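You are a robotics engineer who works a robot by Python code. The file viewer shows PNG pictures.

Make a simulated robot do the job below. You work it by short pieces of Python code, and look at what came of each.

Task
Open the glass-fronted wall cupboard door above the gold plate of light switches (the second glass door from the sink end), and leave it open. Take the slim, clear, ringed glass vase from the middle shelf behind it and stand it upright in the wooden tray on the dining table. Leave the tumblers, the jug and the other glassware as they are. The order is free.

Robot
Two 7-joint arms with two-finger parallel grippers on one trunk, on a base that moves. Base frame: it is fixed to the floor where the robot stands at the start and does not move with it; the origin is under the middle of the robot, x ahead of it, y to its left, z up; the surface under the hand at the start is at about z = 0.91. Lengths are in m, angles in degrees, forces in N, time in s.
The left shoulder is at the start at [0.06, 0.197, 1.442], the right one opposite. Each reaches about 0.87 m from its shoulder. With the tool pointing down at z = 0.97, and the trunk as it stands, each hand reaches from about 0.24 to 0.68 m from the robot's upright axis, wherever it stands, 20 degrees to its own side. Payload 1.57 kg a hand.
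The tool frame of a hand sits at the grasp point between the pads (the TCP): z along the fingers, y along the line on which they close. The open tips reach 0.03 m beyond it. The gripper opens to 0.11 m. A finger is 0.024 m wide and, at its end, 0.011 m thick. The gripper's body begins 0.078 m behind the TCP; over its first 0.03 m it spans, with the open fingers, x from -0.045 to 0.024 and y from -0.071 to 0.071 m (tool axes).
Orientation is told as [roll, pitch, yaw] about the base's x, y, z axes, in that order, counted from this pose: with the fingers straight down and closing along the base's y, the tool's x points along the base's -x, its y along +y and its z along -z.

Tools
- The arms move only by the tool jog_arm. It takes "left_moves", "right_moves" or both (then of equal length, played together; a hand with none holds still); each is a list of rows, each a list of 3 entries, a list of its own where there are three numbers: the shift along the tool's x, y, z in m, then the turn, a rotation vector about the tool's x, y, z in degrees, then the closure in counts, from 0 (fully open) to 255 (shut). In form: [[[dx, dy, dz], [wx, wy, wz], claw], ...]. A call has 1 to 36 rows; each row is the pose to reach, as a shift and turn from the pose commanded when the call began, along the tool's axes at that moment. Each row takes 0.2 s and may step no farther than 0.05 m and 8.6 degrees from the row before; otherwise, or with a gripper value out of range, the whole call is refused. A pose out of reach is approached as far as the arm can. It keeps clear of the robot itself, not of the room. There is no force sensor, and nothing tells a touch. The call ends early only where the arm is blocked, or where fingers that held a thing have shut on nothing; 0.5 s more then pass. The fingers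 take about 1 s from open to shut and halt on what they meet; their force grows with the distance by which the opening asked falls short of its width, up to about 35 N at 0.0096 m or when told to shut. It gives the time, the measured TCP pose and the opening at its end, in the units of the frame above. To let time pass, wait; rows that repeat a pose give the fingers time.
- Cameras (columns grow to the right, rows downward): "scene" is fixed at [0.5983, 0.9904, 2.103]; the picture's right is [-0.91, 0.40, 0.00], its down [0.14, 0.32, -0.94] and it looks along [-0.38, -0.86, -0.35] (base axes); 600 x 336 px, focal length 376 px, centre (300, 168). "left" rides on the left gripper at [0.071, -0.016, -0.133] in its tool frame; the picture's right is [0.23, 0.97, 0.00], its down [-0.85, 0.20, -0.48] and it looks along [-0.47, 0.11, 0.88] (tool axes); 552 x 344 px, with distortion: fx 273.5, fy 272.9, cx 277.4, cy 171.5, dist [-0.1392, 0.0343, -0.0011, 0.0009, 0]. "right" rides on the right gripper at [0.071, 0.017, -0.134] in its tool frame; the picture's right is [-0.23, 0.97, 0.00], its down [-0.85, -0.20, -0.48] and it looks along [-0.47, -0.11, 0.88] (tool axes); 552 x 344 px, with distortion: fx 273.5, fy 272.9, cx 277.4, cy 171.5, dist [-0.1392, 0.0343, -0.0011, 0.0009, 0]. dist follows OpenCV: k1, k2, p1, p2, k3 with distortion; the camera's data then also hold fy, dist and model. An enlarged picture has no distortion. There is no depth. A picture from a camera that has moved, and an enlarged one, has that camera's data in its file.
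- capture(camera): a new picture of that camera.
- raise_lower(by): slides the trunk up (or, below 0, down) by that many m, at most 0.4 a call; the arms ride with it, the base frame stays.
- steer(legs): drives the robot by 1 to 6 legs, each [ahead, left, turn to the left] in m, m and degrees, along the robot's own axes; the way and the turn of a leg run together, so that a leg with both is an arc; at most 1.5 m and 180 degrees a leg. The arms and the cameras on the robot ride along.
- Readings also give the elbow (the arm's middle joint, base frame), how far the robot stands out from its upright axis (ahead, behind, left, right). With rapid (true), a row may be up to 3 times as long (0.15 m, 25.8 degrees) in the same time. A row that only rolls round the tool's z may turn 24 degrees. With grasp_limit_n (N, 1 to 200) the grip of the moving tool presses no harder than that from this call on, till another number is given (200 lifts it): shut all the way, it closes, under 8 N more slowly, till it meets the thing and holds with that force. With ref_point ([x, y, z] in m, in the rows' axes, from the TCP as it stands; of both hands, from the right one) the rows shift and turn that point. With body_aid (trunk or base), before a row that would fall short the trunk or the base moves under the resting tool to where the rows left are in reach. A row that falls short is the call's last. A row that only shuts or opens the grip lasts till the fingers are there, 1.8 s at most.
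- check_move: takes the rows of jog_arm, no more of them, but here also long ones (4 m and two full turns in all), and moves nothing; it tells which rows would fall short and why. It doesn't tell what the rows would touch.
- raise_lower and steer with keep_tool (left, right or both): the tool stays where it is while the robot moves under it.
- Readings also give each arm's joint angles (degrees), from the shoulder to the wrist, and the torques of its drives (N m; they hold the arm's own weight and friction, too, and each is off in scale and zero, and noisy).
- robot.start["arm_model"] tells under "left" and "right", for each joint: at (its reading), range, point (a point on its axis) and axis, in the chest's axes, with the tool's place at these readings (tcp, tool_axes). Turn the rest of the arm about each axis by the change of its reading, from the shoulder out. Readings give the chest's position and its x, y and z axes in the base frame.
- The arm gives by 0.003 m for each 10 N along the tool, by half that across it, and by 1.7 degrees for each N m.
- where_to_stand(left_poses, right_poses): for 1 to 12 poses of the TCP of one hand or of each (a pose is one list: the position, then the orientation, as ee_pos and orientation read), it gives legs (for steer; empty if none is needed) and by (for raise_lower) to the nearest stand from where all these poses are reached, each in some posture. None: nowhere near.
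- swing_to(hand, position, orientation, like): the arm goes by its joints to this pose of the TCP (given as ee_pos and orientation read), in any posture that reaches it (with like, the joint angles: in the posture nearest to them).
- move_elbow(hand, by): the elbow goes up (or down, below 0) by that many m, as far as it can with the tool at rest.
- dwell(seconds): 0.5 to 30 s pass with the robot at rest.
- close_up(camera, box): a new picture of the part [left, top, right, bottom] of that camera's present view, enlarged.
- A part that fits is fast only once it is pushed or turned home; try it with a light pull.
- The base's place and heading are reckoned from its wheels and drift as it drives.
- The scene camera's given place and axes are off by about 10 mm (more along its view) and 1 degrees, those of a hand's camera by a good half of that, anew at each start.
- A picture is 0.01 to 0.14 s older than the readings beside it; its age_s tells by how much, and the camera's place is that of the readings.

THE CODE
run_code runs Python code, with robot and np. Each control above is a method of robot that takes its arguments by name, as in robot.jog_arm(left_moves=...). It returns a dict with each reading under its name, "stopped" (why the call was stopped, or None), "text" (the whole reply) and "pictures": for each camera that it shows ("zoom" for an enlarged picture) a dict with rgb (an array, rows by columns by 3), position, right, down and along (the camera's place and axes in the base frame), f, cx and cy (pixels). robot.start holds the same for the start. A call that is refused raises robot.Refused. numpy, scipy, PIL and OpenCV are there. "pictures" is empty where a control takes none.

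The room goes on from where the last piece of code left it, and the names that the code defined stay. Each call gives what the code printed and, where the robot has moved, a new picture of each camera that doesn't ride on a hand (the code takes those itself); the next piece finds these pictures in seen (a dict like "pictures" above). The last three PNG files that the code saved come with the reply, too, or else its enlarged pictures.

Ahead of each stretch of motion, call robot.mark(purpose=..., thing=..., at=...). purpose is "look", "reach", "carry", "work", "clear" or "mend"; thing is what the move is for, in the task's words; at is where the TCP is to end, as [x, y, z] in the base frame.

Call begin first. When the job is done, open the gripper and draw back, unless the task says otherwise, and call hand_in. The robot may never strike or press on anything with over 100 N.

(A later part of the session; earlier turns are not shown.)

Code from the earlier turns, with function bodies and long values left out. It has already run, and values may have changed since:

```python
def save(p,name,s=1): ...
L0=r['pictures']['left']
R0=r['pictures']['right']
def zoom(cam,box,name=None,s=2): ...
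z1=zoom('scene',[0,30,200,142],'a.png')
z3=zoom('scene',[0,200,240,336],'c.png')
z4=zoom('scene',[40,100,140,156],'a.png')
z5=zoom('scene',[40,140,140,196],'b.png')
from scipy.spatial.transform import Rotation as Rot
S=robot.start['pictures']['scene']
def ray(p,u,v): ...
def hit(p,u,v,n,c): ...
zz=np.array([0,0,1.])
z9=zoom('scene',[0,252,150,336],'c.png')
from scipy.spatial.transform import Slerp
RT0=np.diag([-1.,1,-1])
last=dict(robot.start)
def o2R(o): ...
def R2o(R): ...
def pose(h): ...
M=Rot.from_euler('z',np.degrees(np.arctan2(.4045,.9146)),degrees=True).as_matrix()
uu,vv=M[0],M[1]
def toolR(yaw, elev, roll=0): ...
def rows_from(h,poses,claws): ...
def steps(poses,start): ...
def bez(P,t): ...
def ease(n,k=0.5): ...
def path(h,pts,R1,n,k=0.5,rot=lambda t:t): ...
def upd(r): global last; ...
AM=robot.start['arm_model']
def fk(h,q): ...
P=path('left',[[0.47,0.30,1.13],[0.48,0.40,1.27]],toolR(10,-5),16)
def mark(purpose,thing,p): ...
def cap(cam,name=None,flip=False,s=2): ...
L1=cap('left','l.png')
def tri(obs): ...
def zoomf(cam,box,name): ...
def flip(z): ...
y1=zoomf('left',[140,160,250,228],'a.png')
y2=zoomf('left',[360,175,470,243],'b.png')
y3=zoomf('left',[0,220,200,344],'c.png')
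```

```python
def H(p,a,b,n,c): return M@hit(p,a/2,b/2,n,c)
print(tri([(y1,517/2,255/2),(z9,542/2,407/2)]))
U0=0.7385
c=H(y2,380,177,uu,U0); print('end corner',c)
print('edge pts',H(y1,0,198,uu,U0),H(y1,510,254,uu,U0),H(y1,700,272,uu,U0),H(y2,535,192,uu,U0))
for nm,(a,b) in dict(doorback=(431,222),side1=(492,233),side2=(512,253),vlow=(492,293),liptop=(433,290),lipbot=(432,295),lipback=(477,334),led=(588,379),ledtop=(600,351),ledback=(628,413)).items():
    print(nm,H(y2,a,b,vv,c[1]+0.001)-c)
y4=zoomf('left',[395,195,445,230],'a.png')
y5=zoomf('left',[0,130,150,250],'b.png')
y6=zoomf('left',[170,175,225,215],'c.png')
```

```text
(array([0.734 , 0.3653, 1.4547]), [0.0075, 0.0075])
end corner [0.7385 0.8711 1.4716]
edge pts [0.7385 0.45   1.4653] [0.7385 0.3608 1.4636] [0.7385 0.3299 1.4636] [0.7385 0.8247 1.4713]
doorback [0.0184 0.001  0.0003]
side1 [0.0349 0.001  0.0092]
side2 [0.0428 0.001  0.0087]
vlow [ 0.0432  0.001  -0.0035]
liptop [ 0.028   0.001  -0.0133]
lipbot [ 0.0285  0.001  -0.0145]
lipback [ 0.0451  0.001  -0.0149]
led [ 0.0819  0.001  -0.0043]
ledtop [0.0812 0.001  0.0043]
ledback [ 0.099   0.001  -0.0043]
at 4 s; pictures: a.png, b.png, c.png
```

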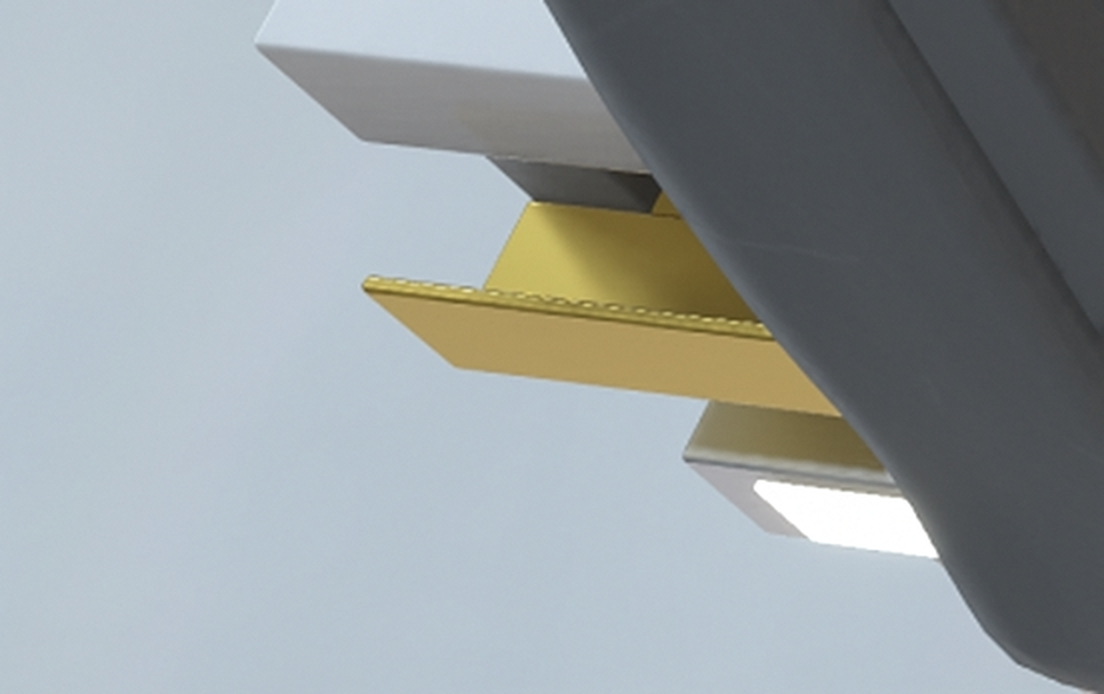

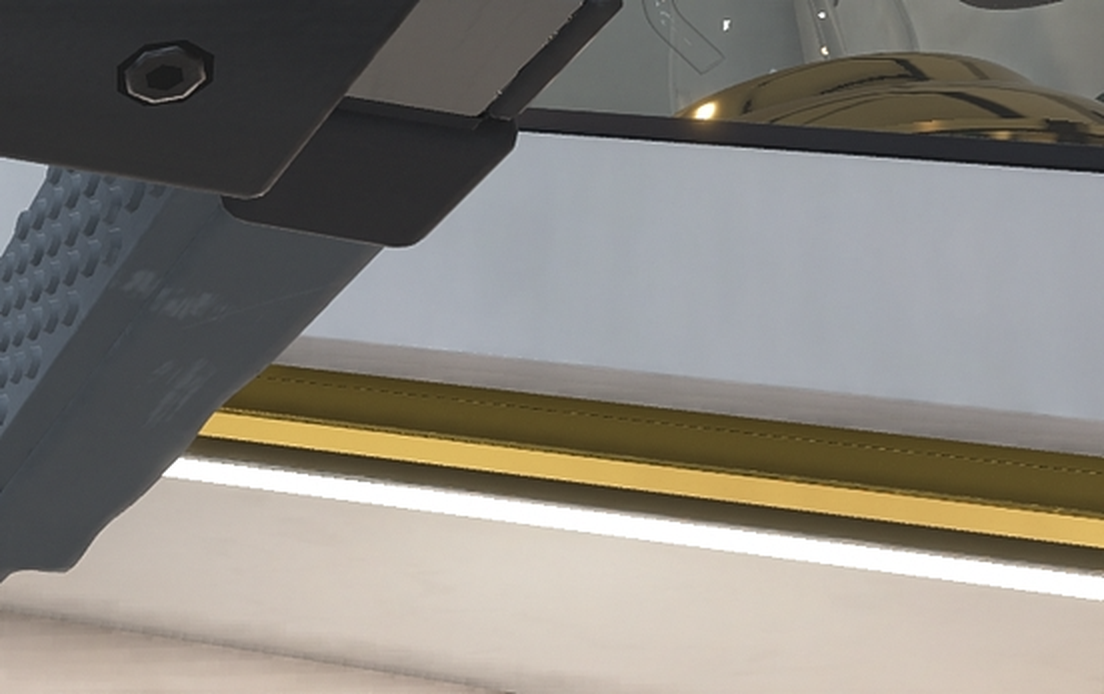

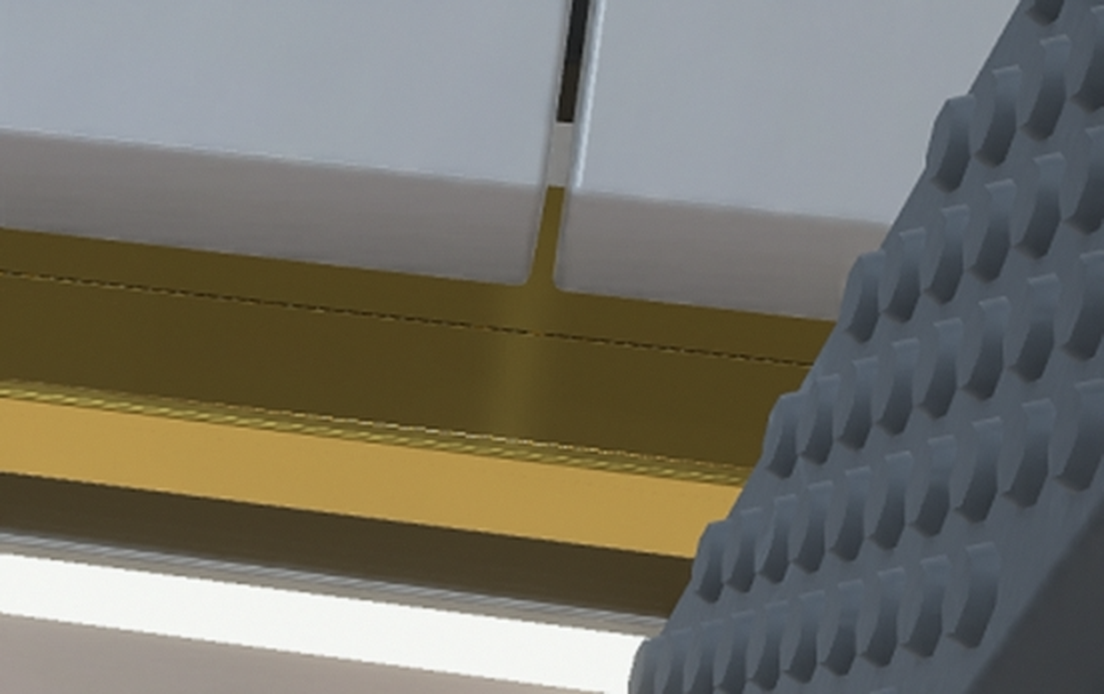

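```python
print('vase top',tri([(z4,577/2,149/2),(y3,1003/2,222/2)]))
print('vase base',tri([(z5,668/2,195/2),(y3,1060/2,457/2)]))
c=H(y6,555,187,uu,U0); print(c)
for nm,(a,b) in dict(goldtop=(560,187),paneltop=(566,122),line=(540,333)).items():
    print(nm,H(y6,a,b,uu,U0+0.044)-c)
print('door',[H(z3,a,b,uu,0.736) for a,b in [(333,508),(705,69),(398,272),(642,22)]],H(z1,215,123,uu,.736),H(z1,629,99,uu,.736))
print('wheel',H(R0,585,30,zz,0.05))
for U in (0.77,0.78,0.79,0.8):
    print(U,'mid shelf',H(z5,340,556,uu,U),H(z5,912,176,uu,U),H(y3,800,354,uu,U),' top shelf (underside)',H(z4,152,186,uu,U),H(y3,900,52,uu,U))
f1=zoom('left',[110,120,230,200],'a.png')
f2=zoom('left',[320,155,440,235],'b.png')
f3=zoom('scene',[190,280,290,336],'c.png')
```

```text
vase top (array([ 0.821 , -0.0389,  1.854 ]), [0.0017, 0.0017])
vase base (array([ 0.8207, -0.0336,  1.7089]), [0.0026, 0.0026])
[0.7385 0.3598 1.4641]
goldtop [ 0.044  -0.0006  0.0283]
paneltop [ 0.044  -0.0003  0.0366]
line [ 0.044  -0.0005  0.0099]
door [array([0.736 , 0.373 , 1.4524]), array([ 0.736 , -0.113 ,  1.4532]), array([0.736 , 0.2821, 1.5337]), array([ 0.736 , -0.03  ,  1.5328])] [0.736  0.2703 2.058 ] [ 0.736  -0.044   2.0535]
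wheel [ 0.3148 -0.0585  0.05  ]
0.77 mid shelf [0.77   0.2162 1.706 ] [ 0.77   -0.0622  1.7037] [0.77   0.0794 1.7109]  top shelf (underside) [0.77   0.2133 1.8985] [0.77   0.021  1.9014]
0.78 mid shelf [0.78   0.2013 1.6996] [ 0.78   -0.0817  1.6973] [0.78   0.0728 1.7226]  top shelf (underside) [0.78   0.1983 1.8953] [0.78   0.013  1.9176]
0.79 mid shelf [0.79   0.1864 1.6932] [ 0.79   -0.1011  1.6909] [0.79   0.0662 1.7343]  top shelf (underside) [0.79   0.1833 1.892 ] [0.79   0.005  1.9338]
0.8 mid shelf [0.8    0.1714 1.6869] [ 0.8    -0.1205  1.6845] [0.8    0.0596 1.7461]  top shelf (underside) [0.8    0.1684 1.8887] [ 0.8    -0.003   1.9501]
at 4 s; pictures: a.png, b.png, c.png
```

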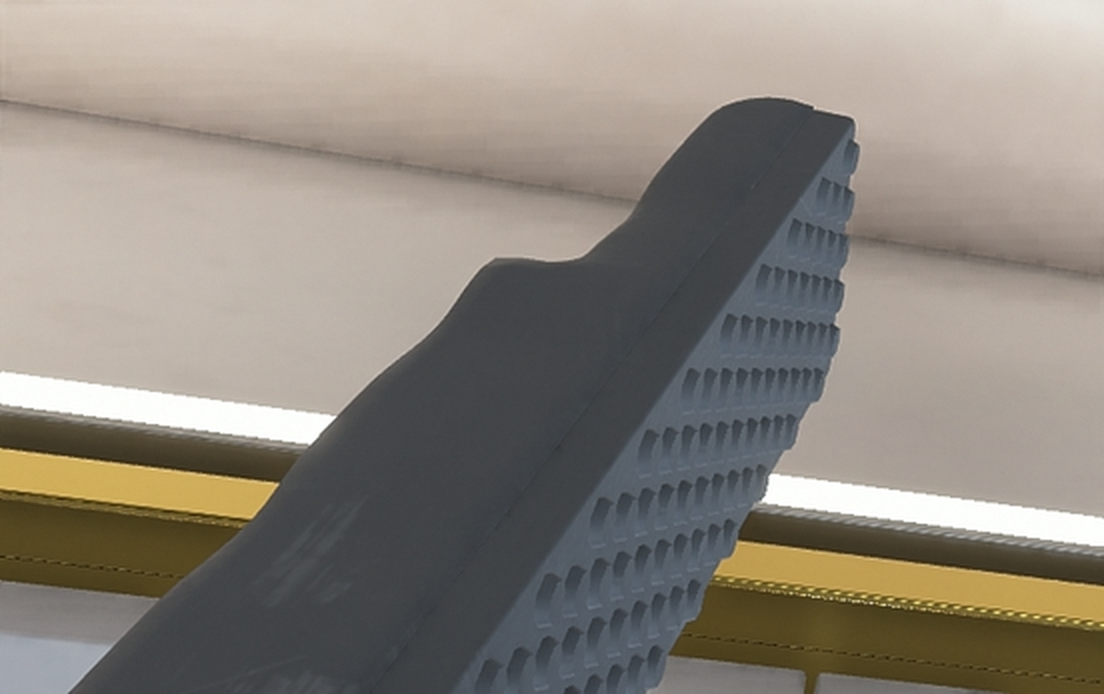

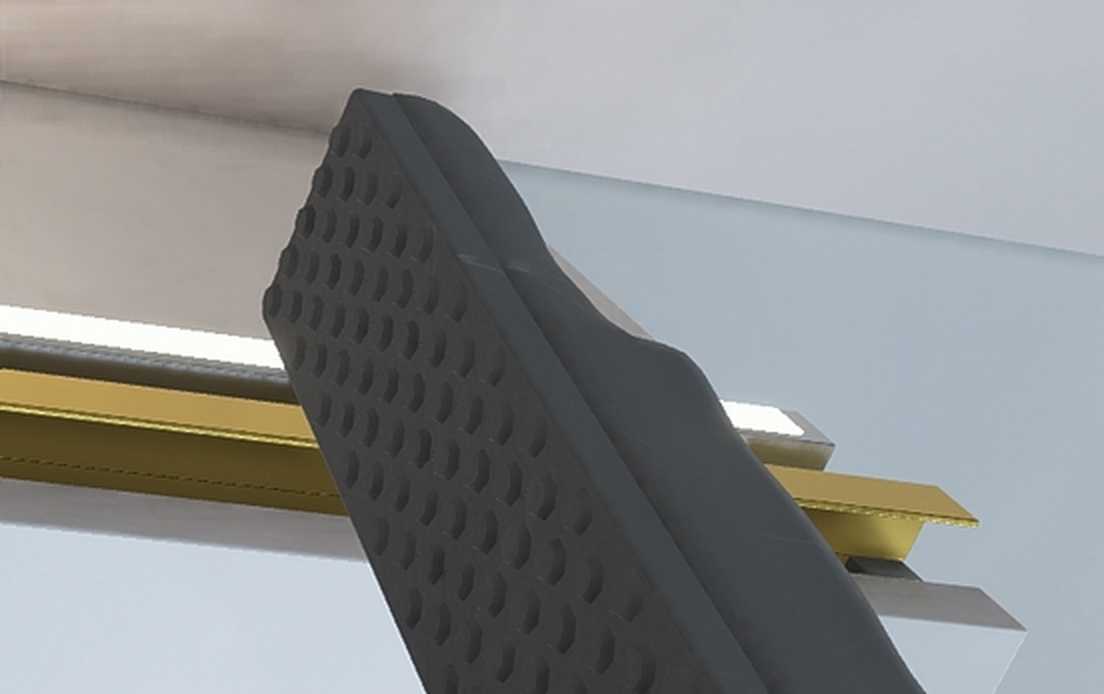

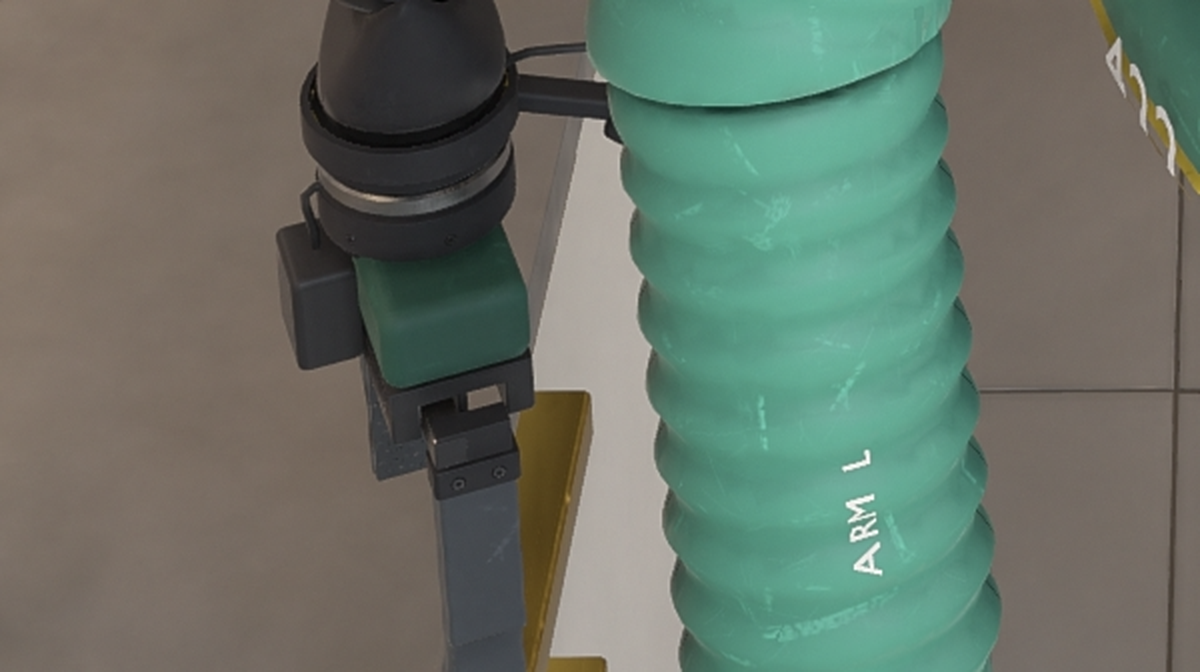

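```python
pL1,RL1=np.array(last['left_ee_pos']),o2R(last['left_orientation'])
def intool(p,a,b,ax,val,pt=None,Rt=None):
    pt=pL1 if pt is None else pt; Rt=RL1 if Rt is None else Rt
    n=Rt[:,ax]; return Rt.T@(hit(p,a/2,b/2,n,n@pt+val)-pt)
for a,b in [(853,118),(813,107),(770,97),(722,108),(690,135),(635,212),(585,257),(497,258),(435,335),(360,390),(250,520),(75,690),(455,690)]: print('f1',(a,b),intool(f1,a,b,0,0.012))
for a,b in [(357,89),(395,93),(440,103),(480,140),(550,255),(615,330),(688,352),(790,490),(920,690),(705,690)]: print('f2',(a,b),intool(f2,a,b,0,0.012))
print(intool(f2,264,318,0,-0.012),intool(f2,425,690,0,-0.012))
print(intool(f1,836,365,0,-0.012),intool(f1,660,690,0,-0.012))
```

```text
f1 (853, 118) [ 0.012  -0.0449  0.0084]
f1 (813, 107) [ 0.012  -0.0476  0.0088]
f1 (770, 97) [ 0.012  -0.0505  0.0089]
f1 (722, 108) [ 0.012  -0.0526  0.0055]
f1 (690, 135) [ 0.012  -0.0531  0.0003]
f1 (635, 212) [ 0.012  -0.0525 -0.0119]
f1 (585, 257) [ 0.012  -0.0531 -0.0186]
f1 (497, 258) [ 0.012  -0.057  -0.0208]
f1 (435, 335) [ 0.012  -0.0566 -0.0302]
f1 (360, 390) [ 0.012  -0.0575 -0.0367]
f1 (250, 520) [ 0.012  -0.057  -0.0487]
f1 (75, 690) [ 0.012  -0.0574 -0.0616]
f1 (455, 690) [ 0.012  -0.0449 -0.0576]
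f2 (357, 89) [0.012  0.0468 0.0087]
f2 (395, 93) [0.012  0.0498 0.0095]
f2 (440, 103) [0.012  0.0532 0.0094]
f2 (480, 140) [0.012  0.0546 0.0045]
f2 (550, 255) [ 0.012   0.0541 -0.011 ]
f2 (615, 330) [ 0.012   0.0552 -0.0192]
f2 (688, 352) [ 0.012   0.0596 -0.0201]
f2 (790, 490) [ 0.012   0.0599 -0.0335]
f2 (920, 690) [ 0.012   0.0591 -0.0494]
f2 (705, 690) [ 0.012   0.0464 -0.0526]
[-0.012   0.0506  0.0164] [-0.012   0.0507 -0.0259]
[-0.012  -0.0461  0.0181] [-0.012  -0.0459 -0.0243]
at 4 s; pictures: none, as the robot has not moved
```

```python
from scipy.optimize import least_squares
def Rz(a): return Rot.from_euler('z',a,degrees=True).as_matrix()
def Ry(a): return Rot.from_euler('y',a,degrees=True).as_matrix()
def ik(h,p,R,base,q0,w=0.0003):
    Rb=Rz(base[3]); pc=Rb.T@(p-np.array(base[:3])); Rc=Rb.T@R
    rg=np.array(AM[h]['range']); q0=np.clip(q0,rg[:,0]+1,rg[:,1]-1)
    def f(q):
        a,b,_,_=fk(h,q); return np.r_[(a-pc)*10,Rot.from_matrix(b@Rc.T).as_rotvec()*3,(q-q0)*w]
    s=least_squares(f,q0,bounds=(rg[:,0],rg[:,1])); a,b,pts,_=fk(h,s.x)
    return s.x,np.linalg.norm(s.fun[:6]),(Rb@pts.T).T+np.array(base[:3])
HG=np.array([0.745,-0.122,1.455])   # hinge axis at the door's lower edge
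def doorpose(th,r,a,b,s,w,gap=0.0,hg=None,Ub=0.754):
    # pad of the +y finger rests on the door's rear lower edge, the tip s beyond it
    hg=HG if hg is None else hg
    R=toolR(0,90-a,-90)@Ry(b)
    c=np.array([Ub-hg[0],r,0])
    p=c+R@np.array([0,-w/2+gap,s-0.03])
    return hg+Rz(th)@p,Rz(th)@R
def sm(x): x=np.clip(x,0,1); return 3*x*x-2*x**3
for base,r in [([0.02,0.22,1.10,-45],0.35),([0.0,0.27,1.08,-42],0.36)]:
    q=np.array(last['left_joint angles'],float); print(base)
    q,e,pts=ik('left',np.array([.6,.2,1.35]),toolR(0,30,-45),base,q)
    for th in range(0,91,10):
        p,R=doorpose(th,r,35-50*sm((th-5)/75),35*sm((th-5)/45),0.02+0.012*sm((th-5)/20),0.06)
        q,e,pts=ik('left',p,R,base,q)
        print(th,p,q.round(),round(e,3),'elb',pts[3].round(2),round(np.linalg.norm((pts[3]-HG)[:2]),2),'wr',pts[5].round(2))
    b2=list(base); b2[2]=1.48
    for q0 in ([0,30,0,50,0,20,160],[0,30,0,50,0,20,-160]):
      for yaw in(-20,-30):
        q,e,pts=ik('left',np.array([.821,-.036,1.81]),toolR(yaw,-12,180),b2,np.array(q0,float)); print('vase',yaw,q.round(),round(e,3),pts[3],pts[1])
for nm,(a,b),z in [('mastfoot',(335,250),1.34)]: print(nm,hit(S,a,b,zz,z))
print('head',[hit(S,a,b,[0,1,0],0) for a,b in [(300,85),(320,85),(355,75),(338,130),(335,245)]])
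```

```text
[0.02, 0.22, 1.1, -45]
0 [0.7237 0.228  1.464 ] [ 15.  15. -19. 106.  11. -86.  83.] 0.0 elb [0.3  0.27 1.39] 0.59 wr [0.58 0.23 1.26]
10 [0.6642 0.2193 1.4652] [  9.   7. -16. 117.  17. -92.  67.] 0.0 elb [0.26 0.29 1.41] 0.63 wr [0.53 0.2  1.26]
20 [0.6094 0.2011 1.47  ] [  7.   0. -14. 125.  13. -97.  54.] 0.0 elb [0.23 0.31 1.41] 0.67 wr [0.48 0.2  1.26]
30 [0.5547 0.1715 1.468 ] [  7.  -7. -11. 134.   5. -98.  38.] 0.0 elb [0.2  0.33 1.41] 0.71 wr [0.44 0.2  1.26]
40 [0.5054 0.1325 1.4632] [  7. -15.  -5. 140.   1. -93.  20.] 0.0 elb [0.17 0.35 1.41] 0.75 wr [0.39 0.2  1.26]
50 [0.4643 0.0862 1.458 ] [  5. -17.   4. 142.   5. -90.  -1.] 0.0 elb [0.15 0.36 1.41] 0.76 wr [0.35 0.17 1.26]
60 [0.4324 0.0342 1.4534] [  2. -13.  13. 140.  13. -92. -23.] 0.0 elb [0.17 0.34 1.41] 0.74 wr [0.32 0.12 1.26]
70 [ 0.4101 -0.0221  1.4501] [ -3.  -6.  21. 133.  20. -94. -45.] 0.0 elb [0.19 0.31 1.41] 0.71 wr [0.29 0.07 1.26]
80 [ 0.3979 -0.0815  1.4488] [-10.   6.  25. 121.  26. -98. -64.] 0.0 elb [0.22 0.26 1.41] 0.65 wr [ 0.27 -0.01  1.26]
90 [ 0.3961 -0.1424  1.4488] [ -17.   20.   24.  102.   27. -102.  -81.] 0.0 elb [0.25 0.19 1.38] 0.59 wr [ 0.26 -0.09  1.26]
vase -20 [-12.  52. -98.  35.  81.  47. 172.] 0.022 [0.362  0.1366 1.6748] [0.2001 0.3209 1.4809]
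vase -30 [  8.  34. -19.  37.  19.  33. 172.] 0.001 [0.3669 0.2082 1.7201] [0.2001 0.3209 1.4809]
vase -20 [   5.   36.  -13.   33.  -12.   36. -161.] 0.0 [0.3672 0.1938 1.7126] [0.2001 0.3209 1.4809]
vase -30 [  23.   34.   20.   37.  -20.   33. -172.] 0.001 [0.3822 0.2346 1.7199] [0.2001 0.3209 1.4809]
[0.0, 0.27, 1.08, -42]
0 [0.7237 0.238  1.464 ] [ 11.  20. -15.  95.  14. -80.  76.] 0.0 elb [0.3  0.32 1.36] 0.63 wr [0.58 0.24 1.26]
10 [0.6624 0.2292 1.4652] [  5.  13. -12. 106.  20. -87.  61.] 0.0 elb [0.26 0.33 1.38] 0.66 wr [0.53 0.21 1.26]
20 [0.6059 0.2105 1.47  ] [  2.   6. -11. 114.  16. -93.  48.] 0.0 elb [0.23 0.34 1.39] 0.69 wr [0.48 0.21 1.26]
30 [0.5497 0.1801 1.468 ] [  0.  -1.  -8. 124.   9. -94.  33.] 0.0 elb [0.2  0.37 1.39] 0.73 wr [0.43 0.21 1.26]
40 [0.499  0.1402 1.4632] [ -2.  -8.  -4. 130.   5. -90.  15.] 0.0 elb [0.17 0.39 1.39] 0.77 wr [0.38 0.21 1.26]
50 [0.4567 0.0927 1.458 ] [ -5.  -9.   3. 131.   8. -88.  -7.] 0.0 elb [0.16 0.39 1.39] 0.78 wr [0.34 0.18 1.26]
60 [0.4237 0.0392 1.4534] [ -9.  -5.  10. 128.  13. -89. -29.] 0.0 elb [0.18 0.37 1.39] 0.75 wr [0.31 0.13 1.26]
70 [ 0.4007 -0.0187  1.4501] [-15.   3.  14. 120.  19. -90. -49.] 0.0 elb [0.19 0.34 1.39] 0.72 wr [0.28 0.07 1.26]
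80 [ 0.3881 -0.0798  1.4488] [-21.  14.  16. 106.  24. -93. -68.] 0.0 elb [0.21 0.28 1.37] 0.67 wr [ 0.26 -0.    1.26]
90 [ 0.3861 -0.1424  1.4488] [-28.  29.  16.  84.  26. -94. -84.] 0.0 elb [0.23 0.21 1.34] 0.62 wr [ 0.25 -0.09  1.26]
vase -20 [ -13.   58. -102.   32.   89.   42.  172.] 0.401 [0.3493 0.1873 1.6542] [0.1746 0.3802 1.4809]
vase -30 [ -2.  54. -84.  17.  82.  43. 172.] 0.254 [0.3815 0.2306 1.6614] [0.1746 0.3802 1.4809]
vase -20 [   2.   49.  -12.   13.  -15.   40. -158.] 0.305 [0.3776 0.2214 1.6579] [0.1746 0.3802 1.4809]
vase -30 [  10.   49.   16.   13.  -22.   39. -172.] 0.251 [0.3871 0.2371 1.6601] [0.1746 0.3802 1.4809]
mastfoot [-0.002  -0.0487  1.34  ]
head [array([0.1604, 0.    , 1.9539]), array([0.0968, 0.    , 1.9503]), array([-0.0203,  0.    ,  1.9734]), array([0.0314, 0.    , 1.809 ]), array([0.0269, 0.    , 1.3962])]
at 4 s; pictures: none, as the robot has not moved
```

```python
def base_now():
    b=last['robot x, y, heading']; return M@np.array([b[0],b[1],0]), b[2]+23.86
def leg_to(U,V,hd,frm=None):
    b,h=base_now() if frm is None else frm
    d=(Rz(h).T@(np.array([U,V,0])-b))[:2]; th=np.radians(hd-h)
    A=np.eye(2) if abs(th)<1e-6 else np.array([[np.sin(th),-(1-np.cos(th))],[1-np.cos(th),np.sin(th)]])/th
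    a=np.linalg.solve(A,d); return [float(a[0]),float(a[1]),float(hd-h)]
lg=leg_to(0.02,0.22,-45); print(lg)
mark('reach','glass-fronted wall cupboard door',[0.724,0.228,1.464])
upd(robot.steer(legs=[lg]))
L2=cap('left','l.png',flip=True); R2=cap('right','r.png')
```

```text
[-0.019949586239696317, 0.23283486432902278, -68.86]
stopped: None clock 7.9
left p [ 0.5704 -0.0735  1.2723] z [ 0.5212 -0.849  -0.087 ] x [-0.0501  0.0713 -0.9962] w 0.11 
  q [-7.8, 53.8, -14.4, 127.7, -15.4, -88.8, 11.3] 
  tq [-1.05, -13.44, -1.81, -1.75, 0.18, -1.35, 0.13] elbow [0.3745 0.1136 1.5967]
right p [ 0.0997 -0.221   0.9996] z [-0.0012  0.0012 -1.    ] x [-0.714   0.7002  0.0017] w 0.1098 
  q [11.7, 62.5, -0.1, 120.5, -3.1, -3.0, -8.7] 
  tq [-0.15, -12.8, -0.53, -0.95, 0.12, -0.01, -0.02] elbow [ 0.0904 -0.2024  1.5548]
base [0.0218 0.2213 0.    ] -44.64 chest [0.1104, 0.1908, 1.4408] out [0.646, 0.317, 0.299, 0.332]
at 8 s; pictures: scene, l.png, r.png
```

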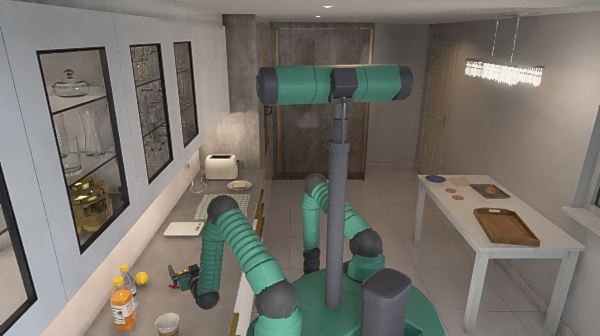

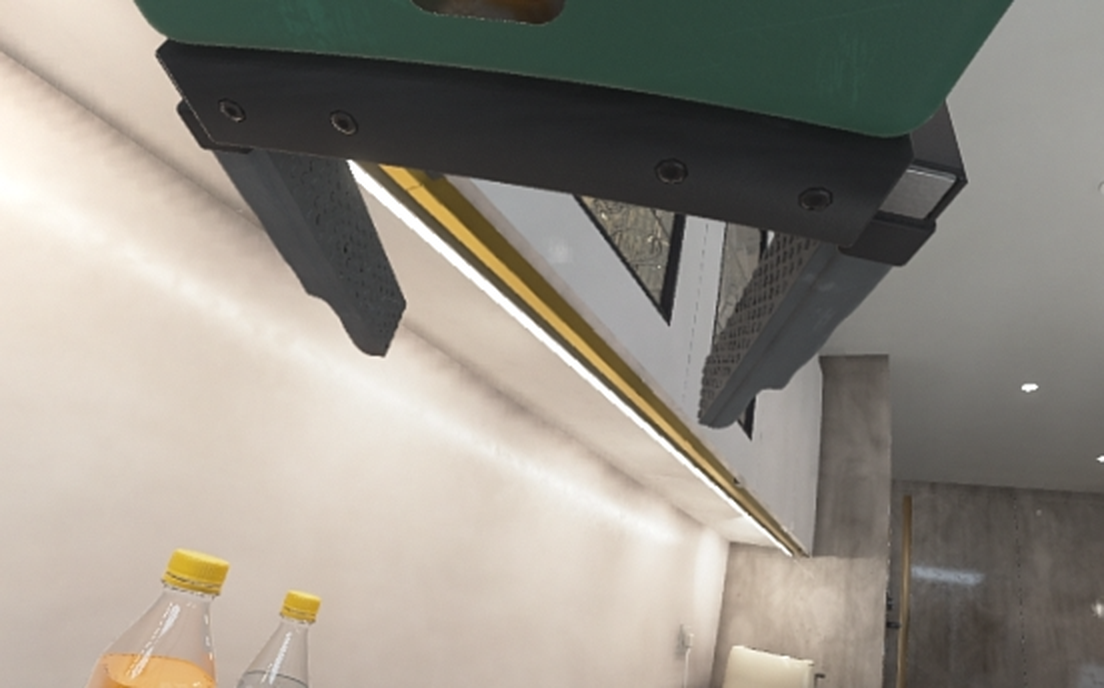

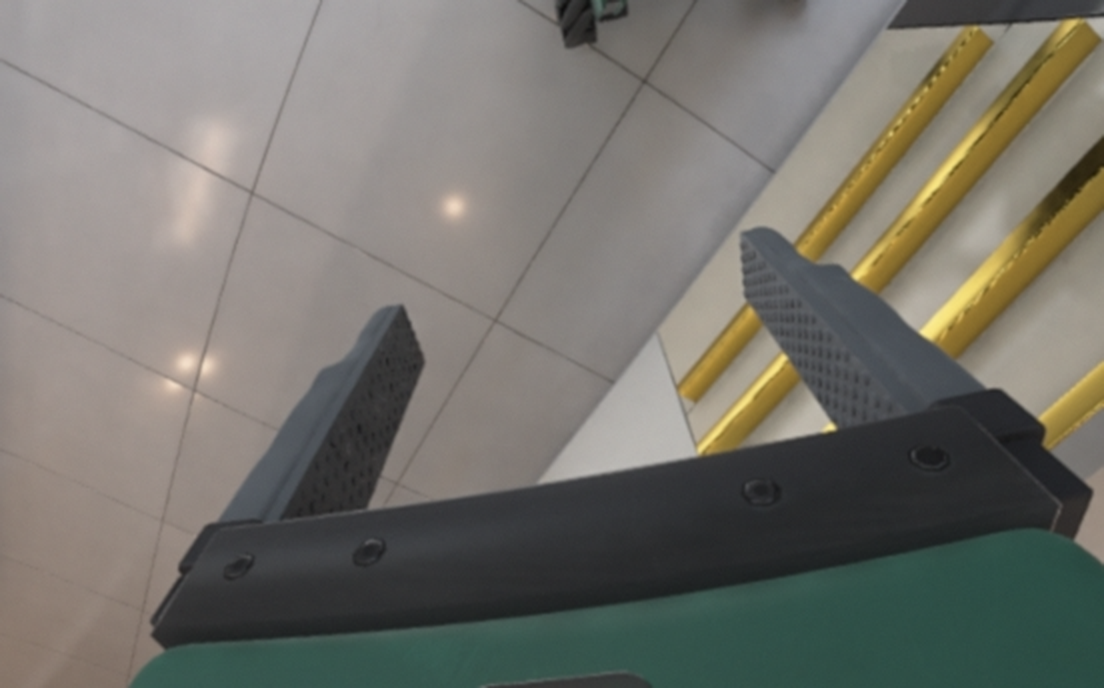

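```python
S2=seen['scene']
h1=zoom('scene',[240,40,440,152],'a.png')
def to_body(p,b):
    q=dict(p); Rb=Rz(b[2]); q['position']=Rb.T@(np.array(p['position'])-np.array([b[0],b[1],0]))
    for k in('right','down','along'): q[k]=Rb.T@np.array(p[k])
    return q
b=last['robot x, y, heading']
x,e=tri([(S,338.5,126),(to_body(S2,b),339.5,144)]); print(M.T@x,e)
xm=M@(Rz(b[2])@(M.T@x)+np.array([b[0],b[1],0])); print(xm)
for V in(xm[1]-0.06,xm[1],xm[1]+.05):
    e_=M@hit(S2,258,85,vv,V); print(e_,M@hit(S2,413,82,vv,V),np.linalg.norm((e_-HG)[:2]))
g1=zoomf('left',[290,215,400,283],'b.png')
```

```text
[ 0.0298 -0.0003  1.8207] [0.0008, 0.0008]
[0.0428 0.2002 1.8207]
[0.2576 0.1402 1.9642] [-0.1511  0.1402  1.972 ] 0.5534373494315193
[0.251  0.2002 1.9725] [-0.1334  0.2002  1.9798] 0.5897863292194658
[0.2455 0.2502 1.9794] [-0.1186  0.2502  1.9863] 0.6229316952534235
at 8 s; pictures: a.png, b.png
```

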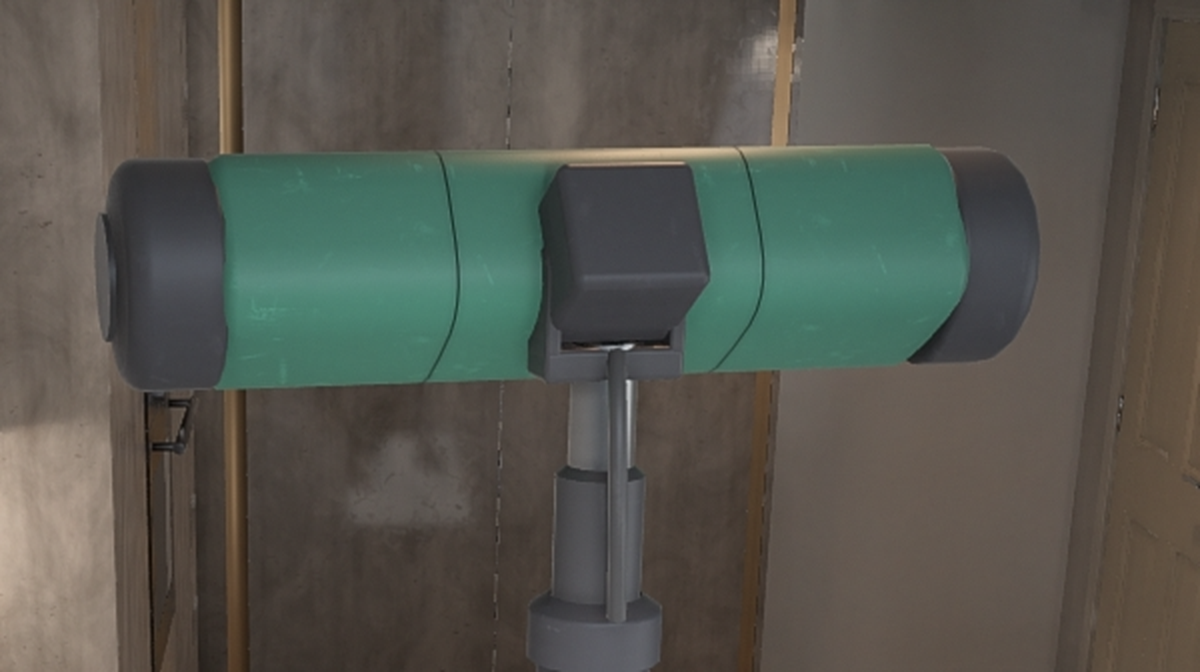

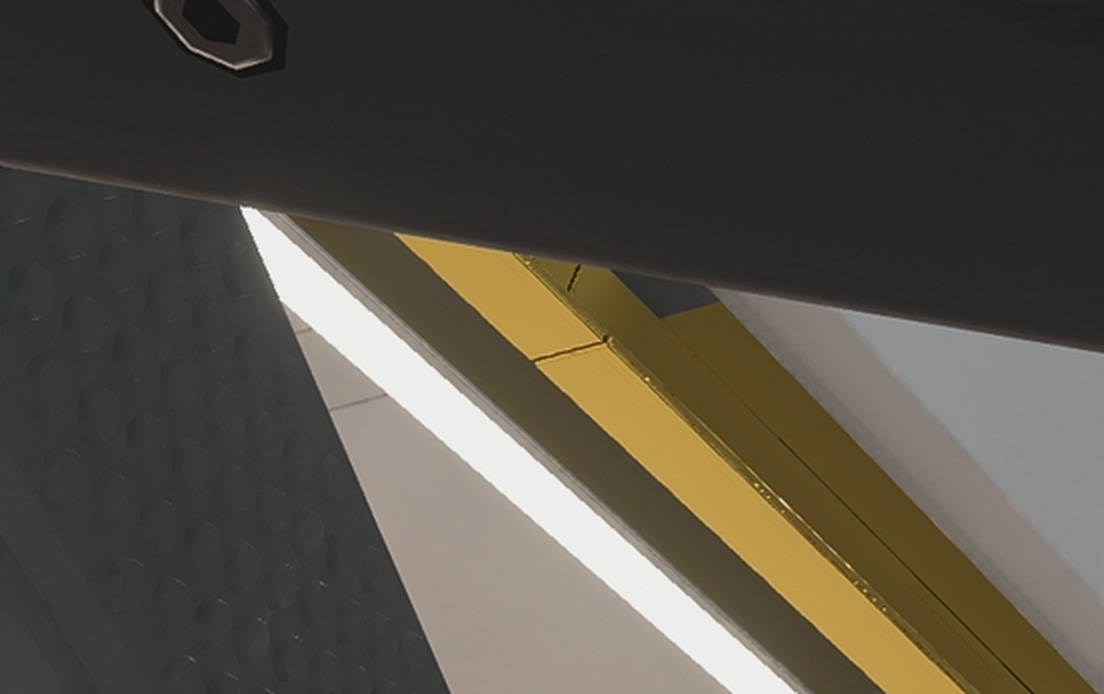

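```python
pL2,RL2=np.array(last['left_ee_pos']),o2R(last['left_orientation'])
def camR(p): return np.array([p['right'],p['down'],p['along']]).T
print('cam in tool',RL1.T@(L1['position']-pL1),RL2.T@(L2['position']-pL2))
C0=(RL1.T@(L1['position']-pL1)+RL2.T@(L2['position']-pL2))/2
RC0=Rot.from_matrix([RL1.T@camR(L1),RL2.T@camR(L2),o2R(robot.start['left_orientation']).T@camR(L0)]).mean().as_matrix(); print(RC0)
def dtool(p,a,b,Rt): return Rt.T@ray(p,a/2,b/2)[1]
tips=[(dtool(f1,853,118,RL1),[.012,-1]),(dtool(f2,357,89,RL1),[.012,1]),(dtool(f2,266,319,RL1),[-.012,1])]
edges=[(dtool(f1,455,690,RL1),[.012,-1]),(dtool(f2,705,690,RL1),[.012,1]),(dtool(f2,426,690,RL1),[-.012,1])]
body=[dtool(g1,0,165,RL2),dtool(g1,1104,352,RL2)]
def fres(x):
    c=C0+x[:3]; Rr=Rot.from_rotvec(x[3:6]).as_matrix(); hw=0.0555+x[6]; zt=0.03+x[7]; r=[]
    for d,(X,s) in tips:
        v=np.array([X,s*hw,zt])-c; r+=list((v/np.linalg.norm(v)-Rr@d)/0.002)
    for d,(X,s) in edges:
        n=np.cross(np.array([X,s*hw,zt])-c,[0,0,1]); r.append(n@(Rr@d)/np.linalg.norm(n)/0.002)
    n=np.cross(Rr@body[0],Rr@body[1]); r.append(n[1]/np.linalg.norm(n)/0.003)
    return np.r_[r,x[:3]/0.007,x[3:6]/0.01,x[6]/0.0005,x[7]/0.003]
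s=least_squares(fres,np.zeros(8)); XC=s.x; print(s.x[:3],np.degrees(s.x[3:6]),s.x[6:],s.fun.round(1))
g2=zoomf('left',[0,0,240,150],'a.png')
mark('reach','glass-fronted wall cupboard door',[0.724,0.228,1.464])
upd(robot.raise_lower(by=-0.34,keep_tool='left'))
```

```text
cam in tool [ 0.0715 -0.0169 -0.1318] [ 0.0707 -0.0164 -0.1331]
[[ 0.227  -0.855  -0.4664]
 [ 0.9739  0.1989  0.1094]
 [-0.0007 -0.479   0.8778]]
[ 0.0135 -0.0041 -0.0063] [ 0.1672 -0.1393  0.2632] [0.0001 0.0012] [-0.2  0.1 -0.1  0.3  0.7 -0.1 -0.1 -0.5  0.2  0.  -1.   1.4 -0.1  1.9
 -0.6 -0.9  0.3 -0.2  0.5  0.2  0.4]
stopped: None clock 13.6
left p [ 0.5706 -0.073   1.2729] z [ 0.5227 -0.8482 -0.0852] x [-0.0493  0.0697 -0.9963] w 0.11 
  q [-14.9, -3.9, -20.6, 122.7, -41.4, -30.0, 34.5] 
  tq [-0.38, -6.57, -0.4, -6.51, 0.38, -1.18, 0.04] elbow [0.221  0.3188 1.4154]
right p [ 0.1016 -0.22    0.6589] z [-0.0012  0.0012 -1.    ] x [-0.714   0.7002  0.0017] w 0.1098 
  q [11.6, 62.4, -0.1, 120.4, -4.4, -2.8, -7.2] 
  tq [-0.26, -12.47, -0.48, -1.1, 0.1, -0.13, -0.04] elbow [ 0.0864 -0.2037  1.2153]
base [0.0218 0.2213 0.    ] -44.64 chest [0.1104, 0.1936, 1.1005] out [0.645, 0.318, 0.3, 0.331]
at 14 s; pictures: scene, a.png
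```

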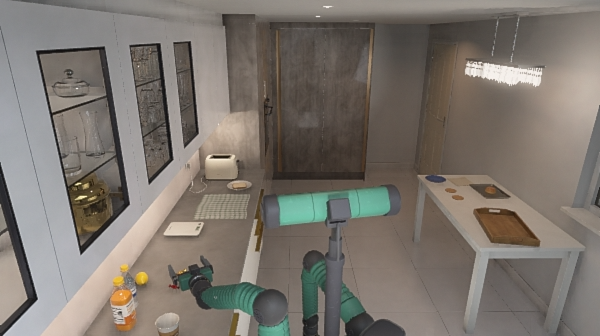

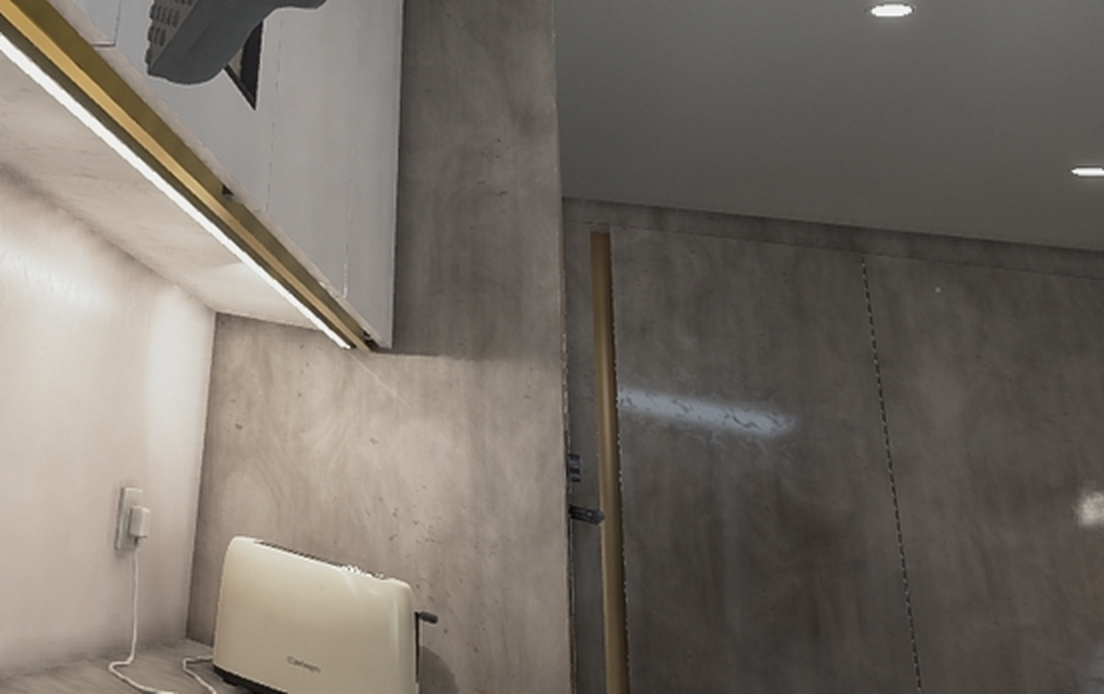

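```python
def fix(p,X=None):
    X=XC if X is None else X
    q=dict(p); Rc=camR(p); F=np.eye(3)
    if p.get('flipped'): F=np.diag([-1.,-1,1])
    Rt=Rc@F@RC0.T
    q['position']=np.array(p['position'])+Rt@X[:3]
    Rn=Rt@Rot.from_rotvec(X[3:6]).as_matrix()@RC0@F
    q['right'],q['down'],q['along']=Rn.T; return q
_flip=flip
def flip(z):
    z=_flip(z); z['flipped']=True; return z
for z_ in (y1,y2,y3,y4,y5,y6,g1,g2): z_['flipped']=True
print(tri([(fix(y1),517/2,255/2),(z9,542/2,407/2)]))
for U in(0.73,0.74,0.75):
    print(U,'L1',H(fix(y2),380,177,uu,U),H(fix(y1),517,255,uu,U),H(fix(y5),1100,414,uu,U),'L2',H(fix(g1),842,314,uu,U),H(fix(g1),1104,562,uu,U))
    print('  lipback','L1',H(fix(y2),477,334,uu,U+.045),H(fix(y6),0,472,uu,U+.045),H(fix(y5),1100,550,uu,U+.045),'L2',H(fix(g1),535,362,uu,U+.045),H(fix(g1),890,690,uu,U+.045))
k1=zoom('right',[120,140,240,220],'a.png'); k2=zoom('right',[340,100,460,180],'b.png')
pa,Ra=doorpose(0,0.36,35,0,-0.055,0.06,gap=-0.002,Ub=0.756,hg=np.array([0.745,-0.122,1.448]))
P=path('left',[[0.62,0.08,1.29],pa-Ra[:,2]*0.06,pa],Ra,24)
print(pa,steps(P,pose('left')))
q=np.array(last['left_joint angles'],float); BASE=[0.024,0.22,1.10,-44.64]
for p_,R_ in P[::3]+P[-1:]:
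    q,e,pts=ik('left',p_,R_,BASE,q); print(p_,R_[:,2],q.round(),round(e,3))
print(robot.check_move(left_moves=rows_from('left',P,[0]*len(P)))['text'])
```

```text
(array([0.7388, 0.3579, 1.4494]), [0.0084, 0.0084])
0.73 L1 [0.73   0.8592 1.4597] [0.73   0.3517 1.4504] [0.73   0.0406 1.4471] L2 [ 0.73   -0.1504  1.4385] [ 0.73   -0.2174  1.4435]
  lipback L1 [0.775  0.8604 1.4452] [0.775  0.4045 1.4378] [0.775  0.013  1.4309] L2 [ 0.775  -0.1344  1.4279] [ 0.775  -0.2213  1.4277]
0.74 L1 [0.74   0.8721 1.4664] [0.74   0.3516 1.4568] [0.74   0.0326 1.4534] L2 [ 0.74   -0.1579  1.4479] [ 0.74   -0.2276  1.453 ]
  lipback L1 [0.785  0.872  1.4508] [0.785  0.4056 1.4433] [0.785  0.0051 1.4362] L2 [ 0.785  -0.1403  1.4355] [ 0.785  -0.2301  1.4353]
0.75 L1 [0.75  0.885 1.473] [0.75   0.3516 1.4633] [0.75   0.0246 1.4597] L2 [ 0.75   -0.1654  1.4573] [ 0.75   -0.2377  1.4626]
  lipback L1 [0.795  0.8836 1.4564] [0.795  0.4068 1.4487] [ 0.795  -0.0027  1.4415] L2 [ 0.795  -0.1461  1.4431] [ 0.795  -0.2388  1.4429]
[0.681  0.238  1.3967] (np.float64(0.02214317823885948), np.float64(4.889043181876421))
[ 0.574  -0.0623  1.2742] [ 0.5245 -0.8498 -0.0528] [-14.  -4. -22. 124. -41. -34.  35.] 0.0
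[ 0.5875 -0.0178  1.2807] [ 0.5316 -0.843   0.0817] [-10.  -4. -26. 129. -41. -48.  37.] 0.0
[0.6037 0.0395 1.2924] [ 0.5409 -0.8015  0.2547] [ -5.  -1. -32. 133. -40. -66.  42.] 0.0
[0.6205 0.1011 1.3093] [ 0.551  -0.7102  0.4382] [  0.   4. -35. 135. -37. -85.  51.] 0.0
[0.6367 0.1575 1.33  ] [ 0.5601 -0.5694  0.6017] [  6.  10. -36. 134. -29. -98.  62.] 0.0
[0.6517 0.2006 1.3521] [ 0.5671 -0.3966  0.7219] [   9.   13.  -33.  131.  -17. -104.   72.] 0.0
[0.665  0.2265 1.3727] [ 0.5713 -0.2205  0.7905] [  10.   14.  -30.  128.   -4. -104.   80.] 0.0
[0.6758 0.2368 1.3891] [ 0.5732 -0.0716  0.8163] [   9.   15.  -26.  125.    7. -102.   84.] 0.0
[0.681  0.238  1.3967] [0.5736 0.     0.8192] [   9.   15.  -24.  122.   12. -101.   85.] 0.0
every row is in reach
at 14 s; pictures: scene, a.png, b.png
```

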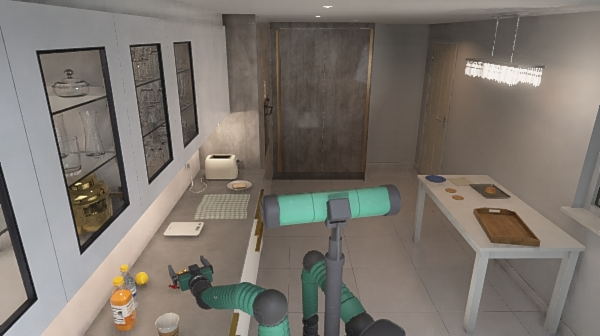

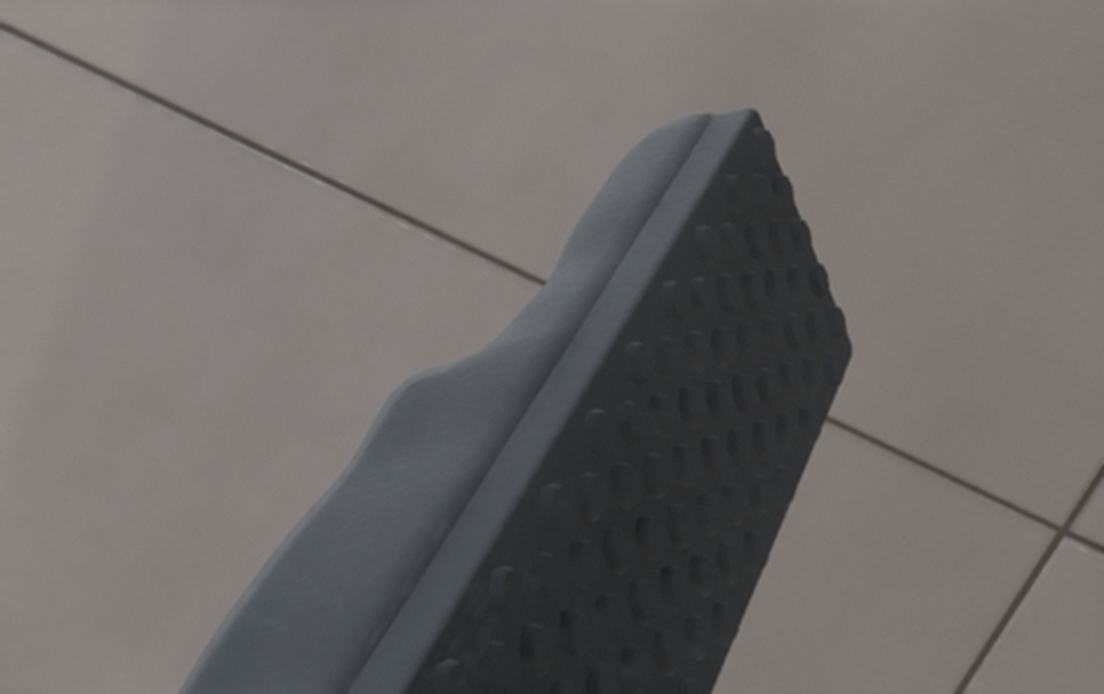

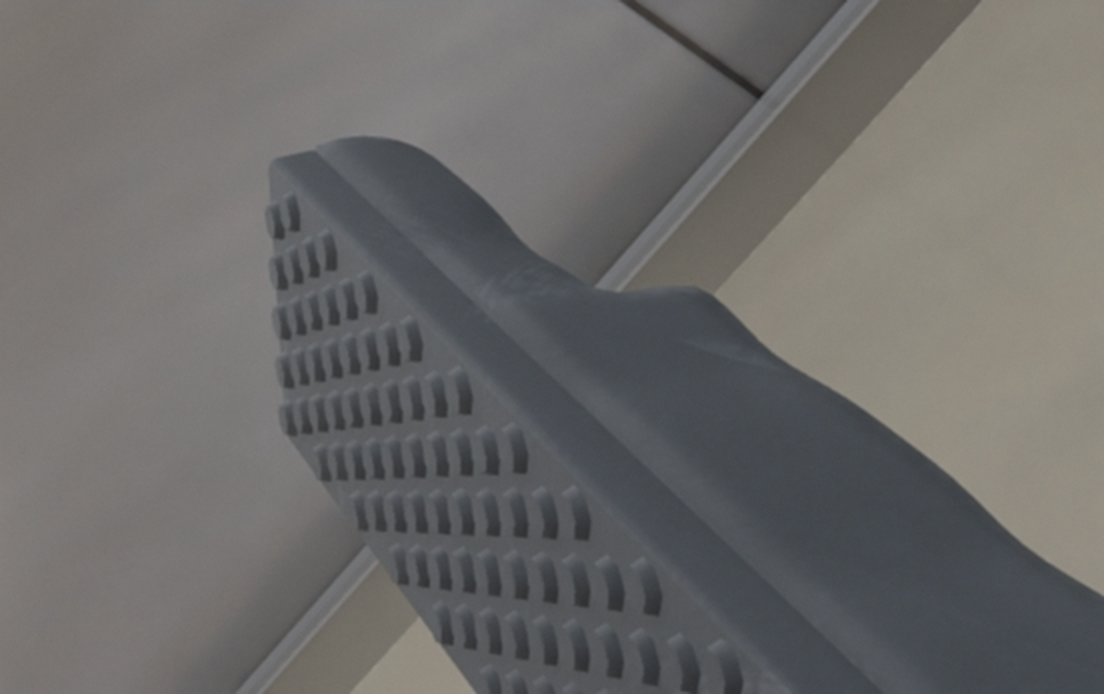

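```python
hist=[]
CMD={}
def go(P,claws,h='left',**kw):
    if np.isscalar(claws): claws=[claws]*len(P)
    rows=rows_from(h,P,claws)
    r=robot.jog_arm(**{h+'_moves':rows},**kw); hist.append((rows[-1],r)); upd(r); return r
mark('reach','glass-fronted wall cupboard door',[0.724,0.238,1.46])
r=go(P,np.linspace(0,116,len(P)+1)[1:].clip(0,100)*1.16)
L3=cap('left','l.png')
pL3,RL3=np.array(last['left_ee_pos']),o2R(last['left_orientation'])
def proj(p,X):
    d=M.T@np.array(X)-p['position']; x=d@p['right']/(d@p['along']); y=d@p['down']/(d@p['along'])
    if 'dist' in p:
        k=p['dist']; r2=x*x+y*y; f=1+k[0]*r2+k[1]*r2*r2
        x,y=x*f+2*k[2]*x*y+k[3]*(r2+2*x*x), y*f+k[2]*(r2+2*y*y)+2*k[3]*x*y
    return np.array([p['cx']+p['f']*x,p['cy']+p.get('fy',p['f'])*y])
print([proj(fix(L3),[0.74,V,1.452]) for V in (0.355,0.238,0.1)])
```

```text
stopped: None clock 19.4
left p [0.6795 0.239  1.3943] z [ 0.5736 -0.0033  0.8191] x [-0.0007 -1.     -0.0035] w 0.059 
  q [8.7, 14.6, -24.5, 122.8, 11.9, -101.0, 85.9] 
  tq [-1.16, -10.14, -1.14, -5.32, -0.09, -0.8, 0.02] elbow [0.2986 0.2735 1.3954]
right p [ 0.1018 -0.2199  0.6586] z [-0.0012  0.0012 -1.    ] x [-0.714   0.7002  0.0017] w 0.1098 
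  q [11.6, 62.5, -0.1, 120.4, -4.4, -2.9, -7.2] 
  tq [-0.19, -12.85, -0.43, -0.92, 0.09, -0.05, -0.02] elbow [ 0.0885 -0.2031  1.2141]
base [0.0218 0.2213 0.    ] -44.64 chest [0.1109, 0.1936, 1.1005] out [0.503, 0.318, 0.516, 0.331]
[array([269.7663, 240.0688]), array([297.9058, 140.9612]), array([348.0473, -39.2384])]
at 19 s; pictures: scene, l.png
```

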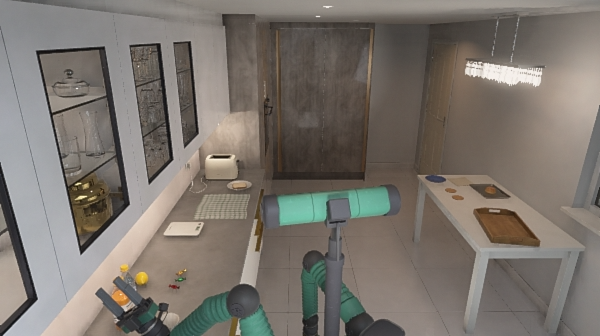

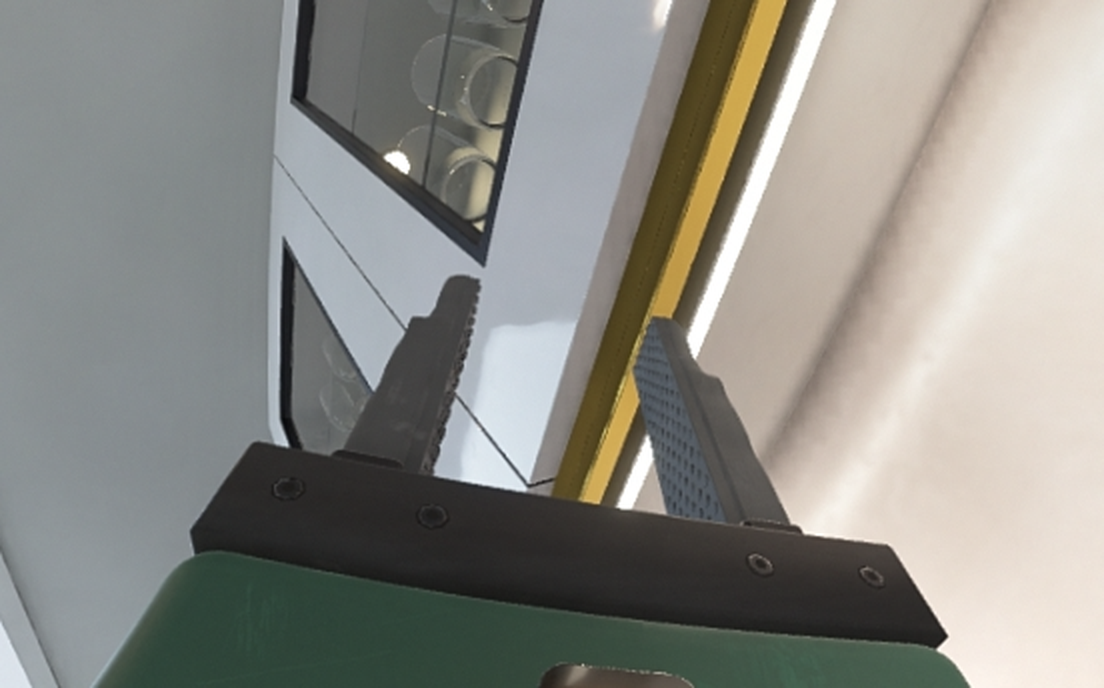

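```python
m1=zoom('left',[245,205,337,262],'a.png')
m2=zoom('left',[280,145,372,202],'b.png')
m3=zoom('left',[320,0,412,57],'c.png')
m4=zoom('left',[190,120,282,177]); m5=zoom('left',[120,0,340,137])
```

```text
at 19 s; pictures: a.png, b.png, c.png
```

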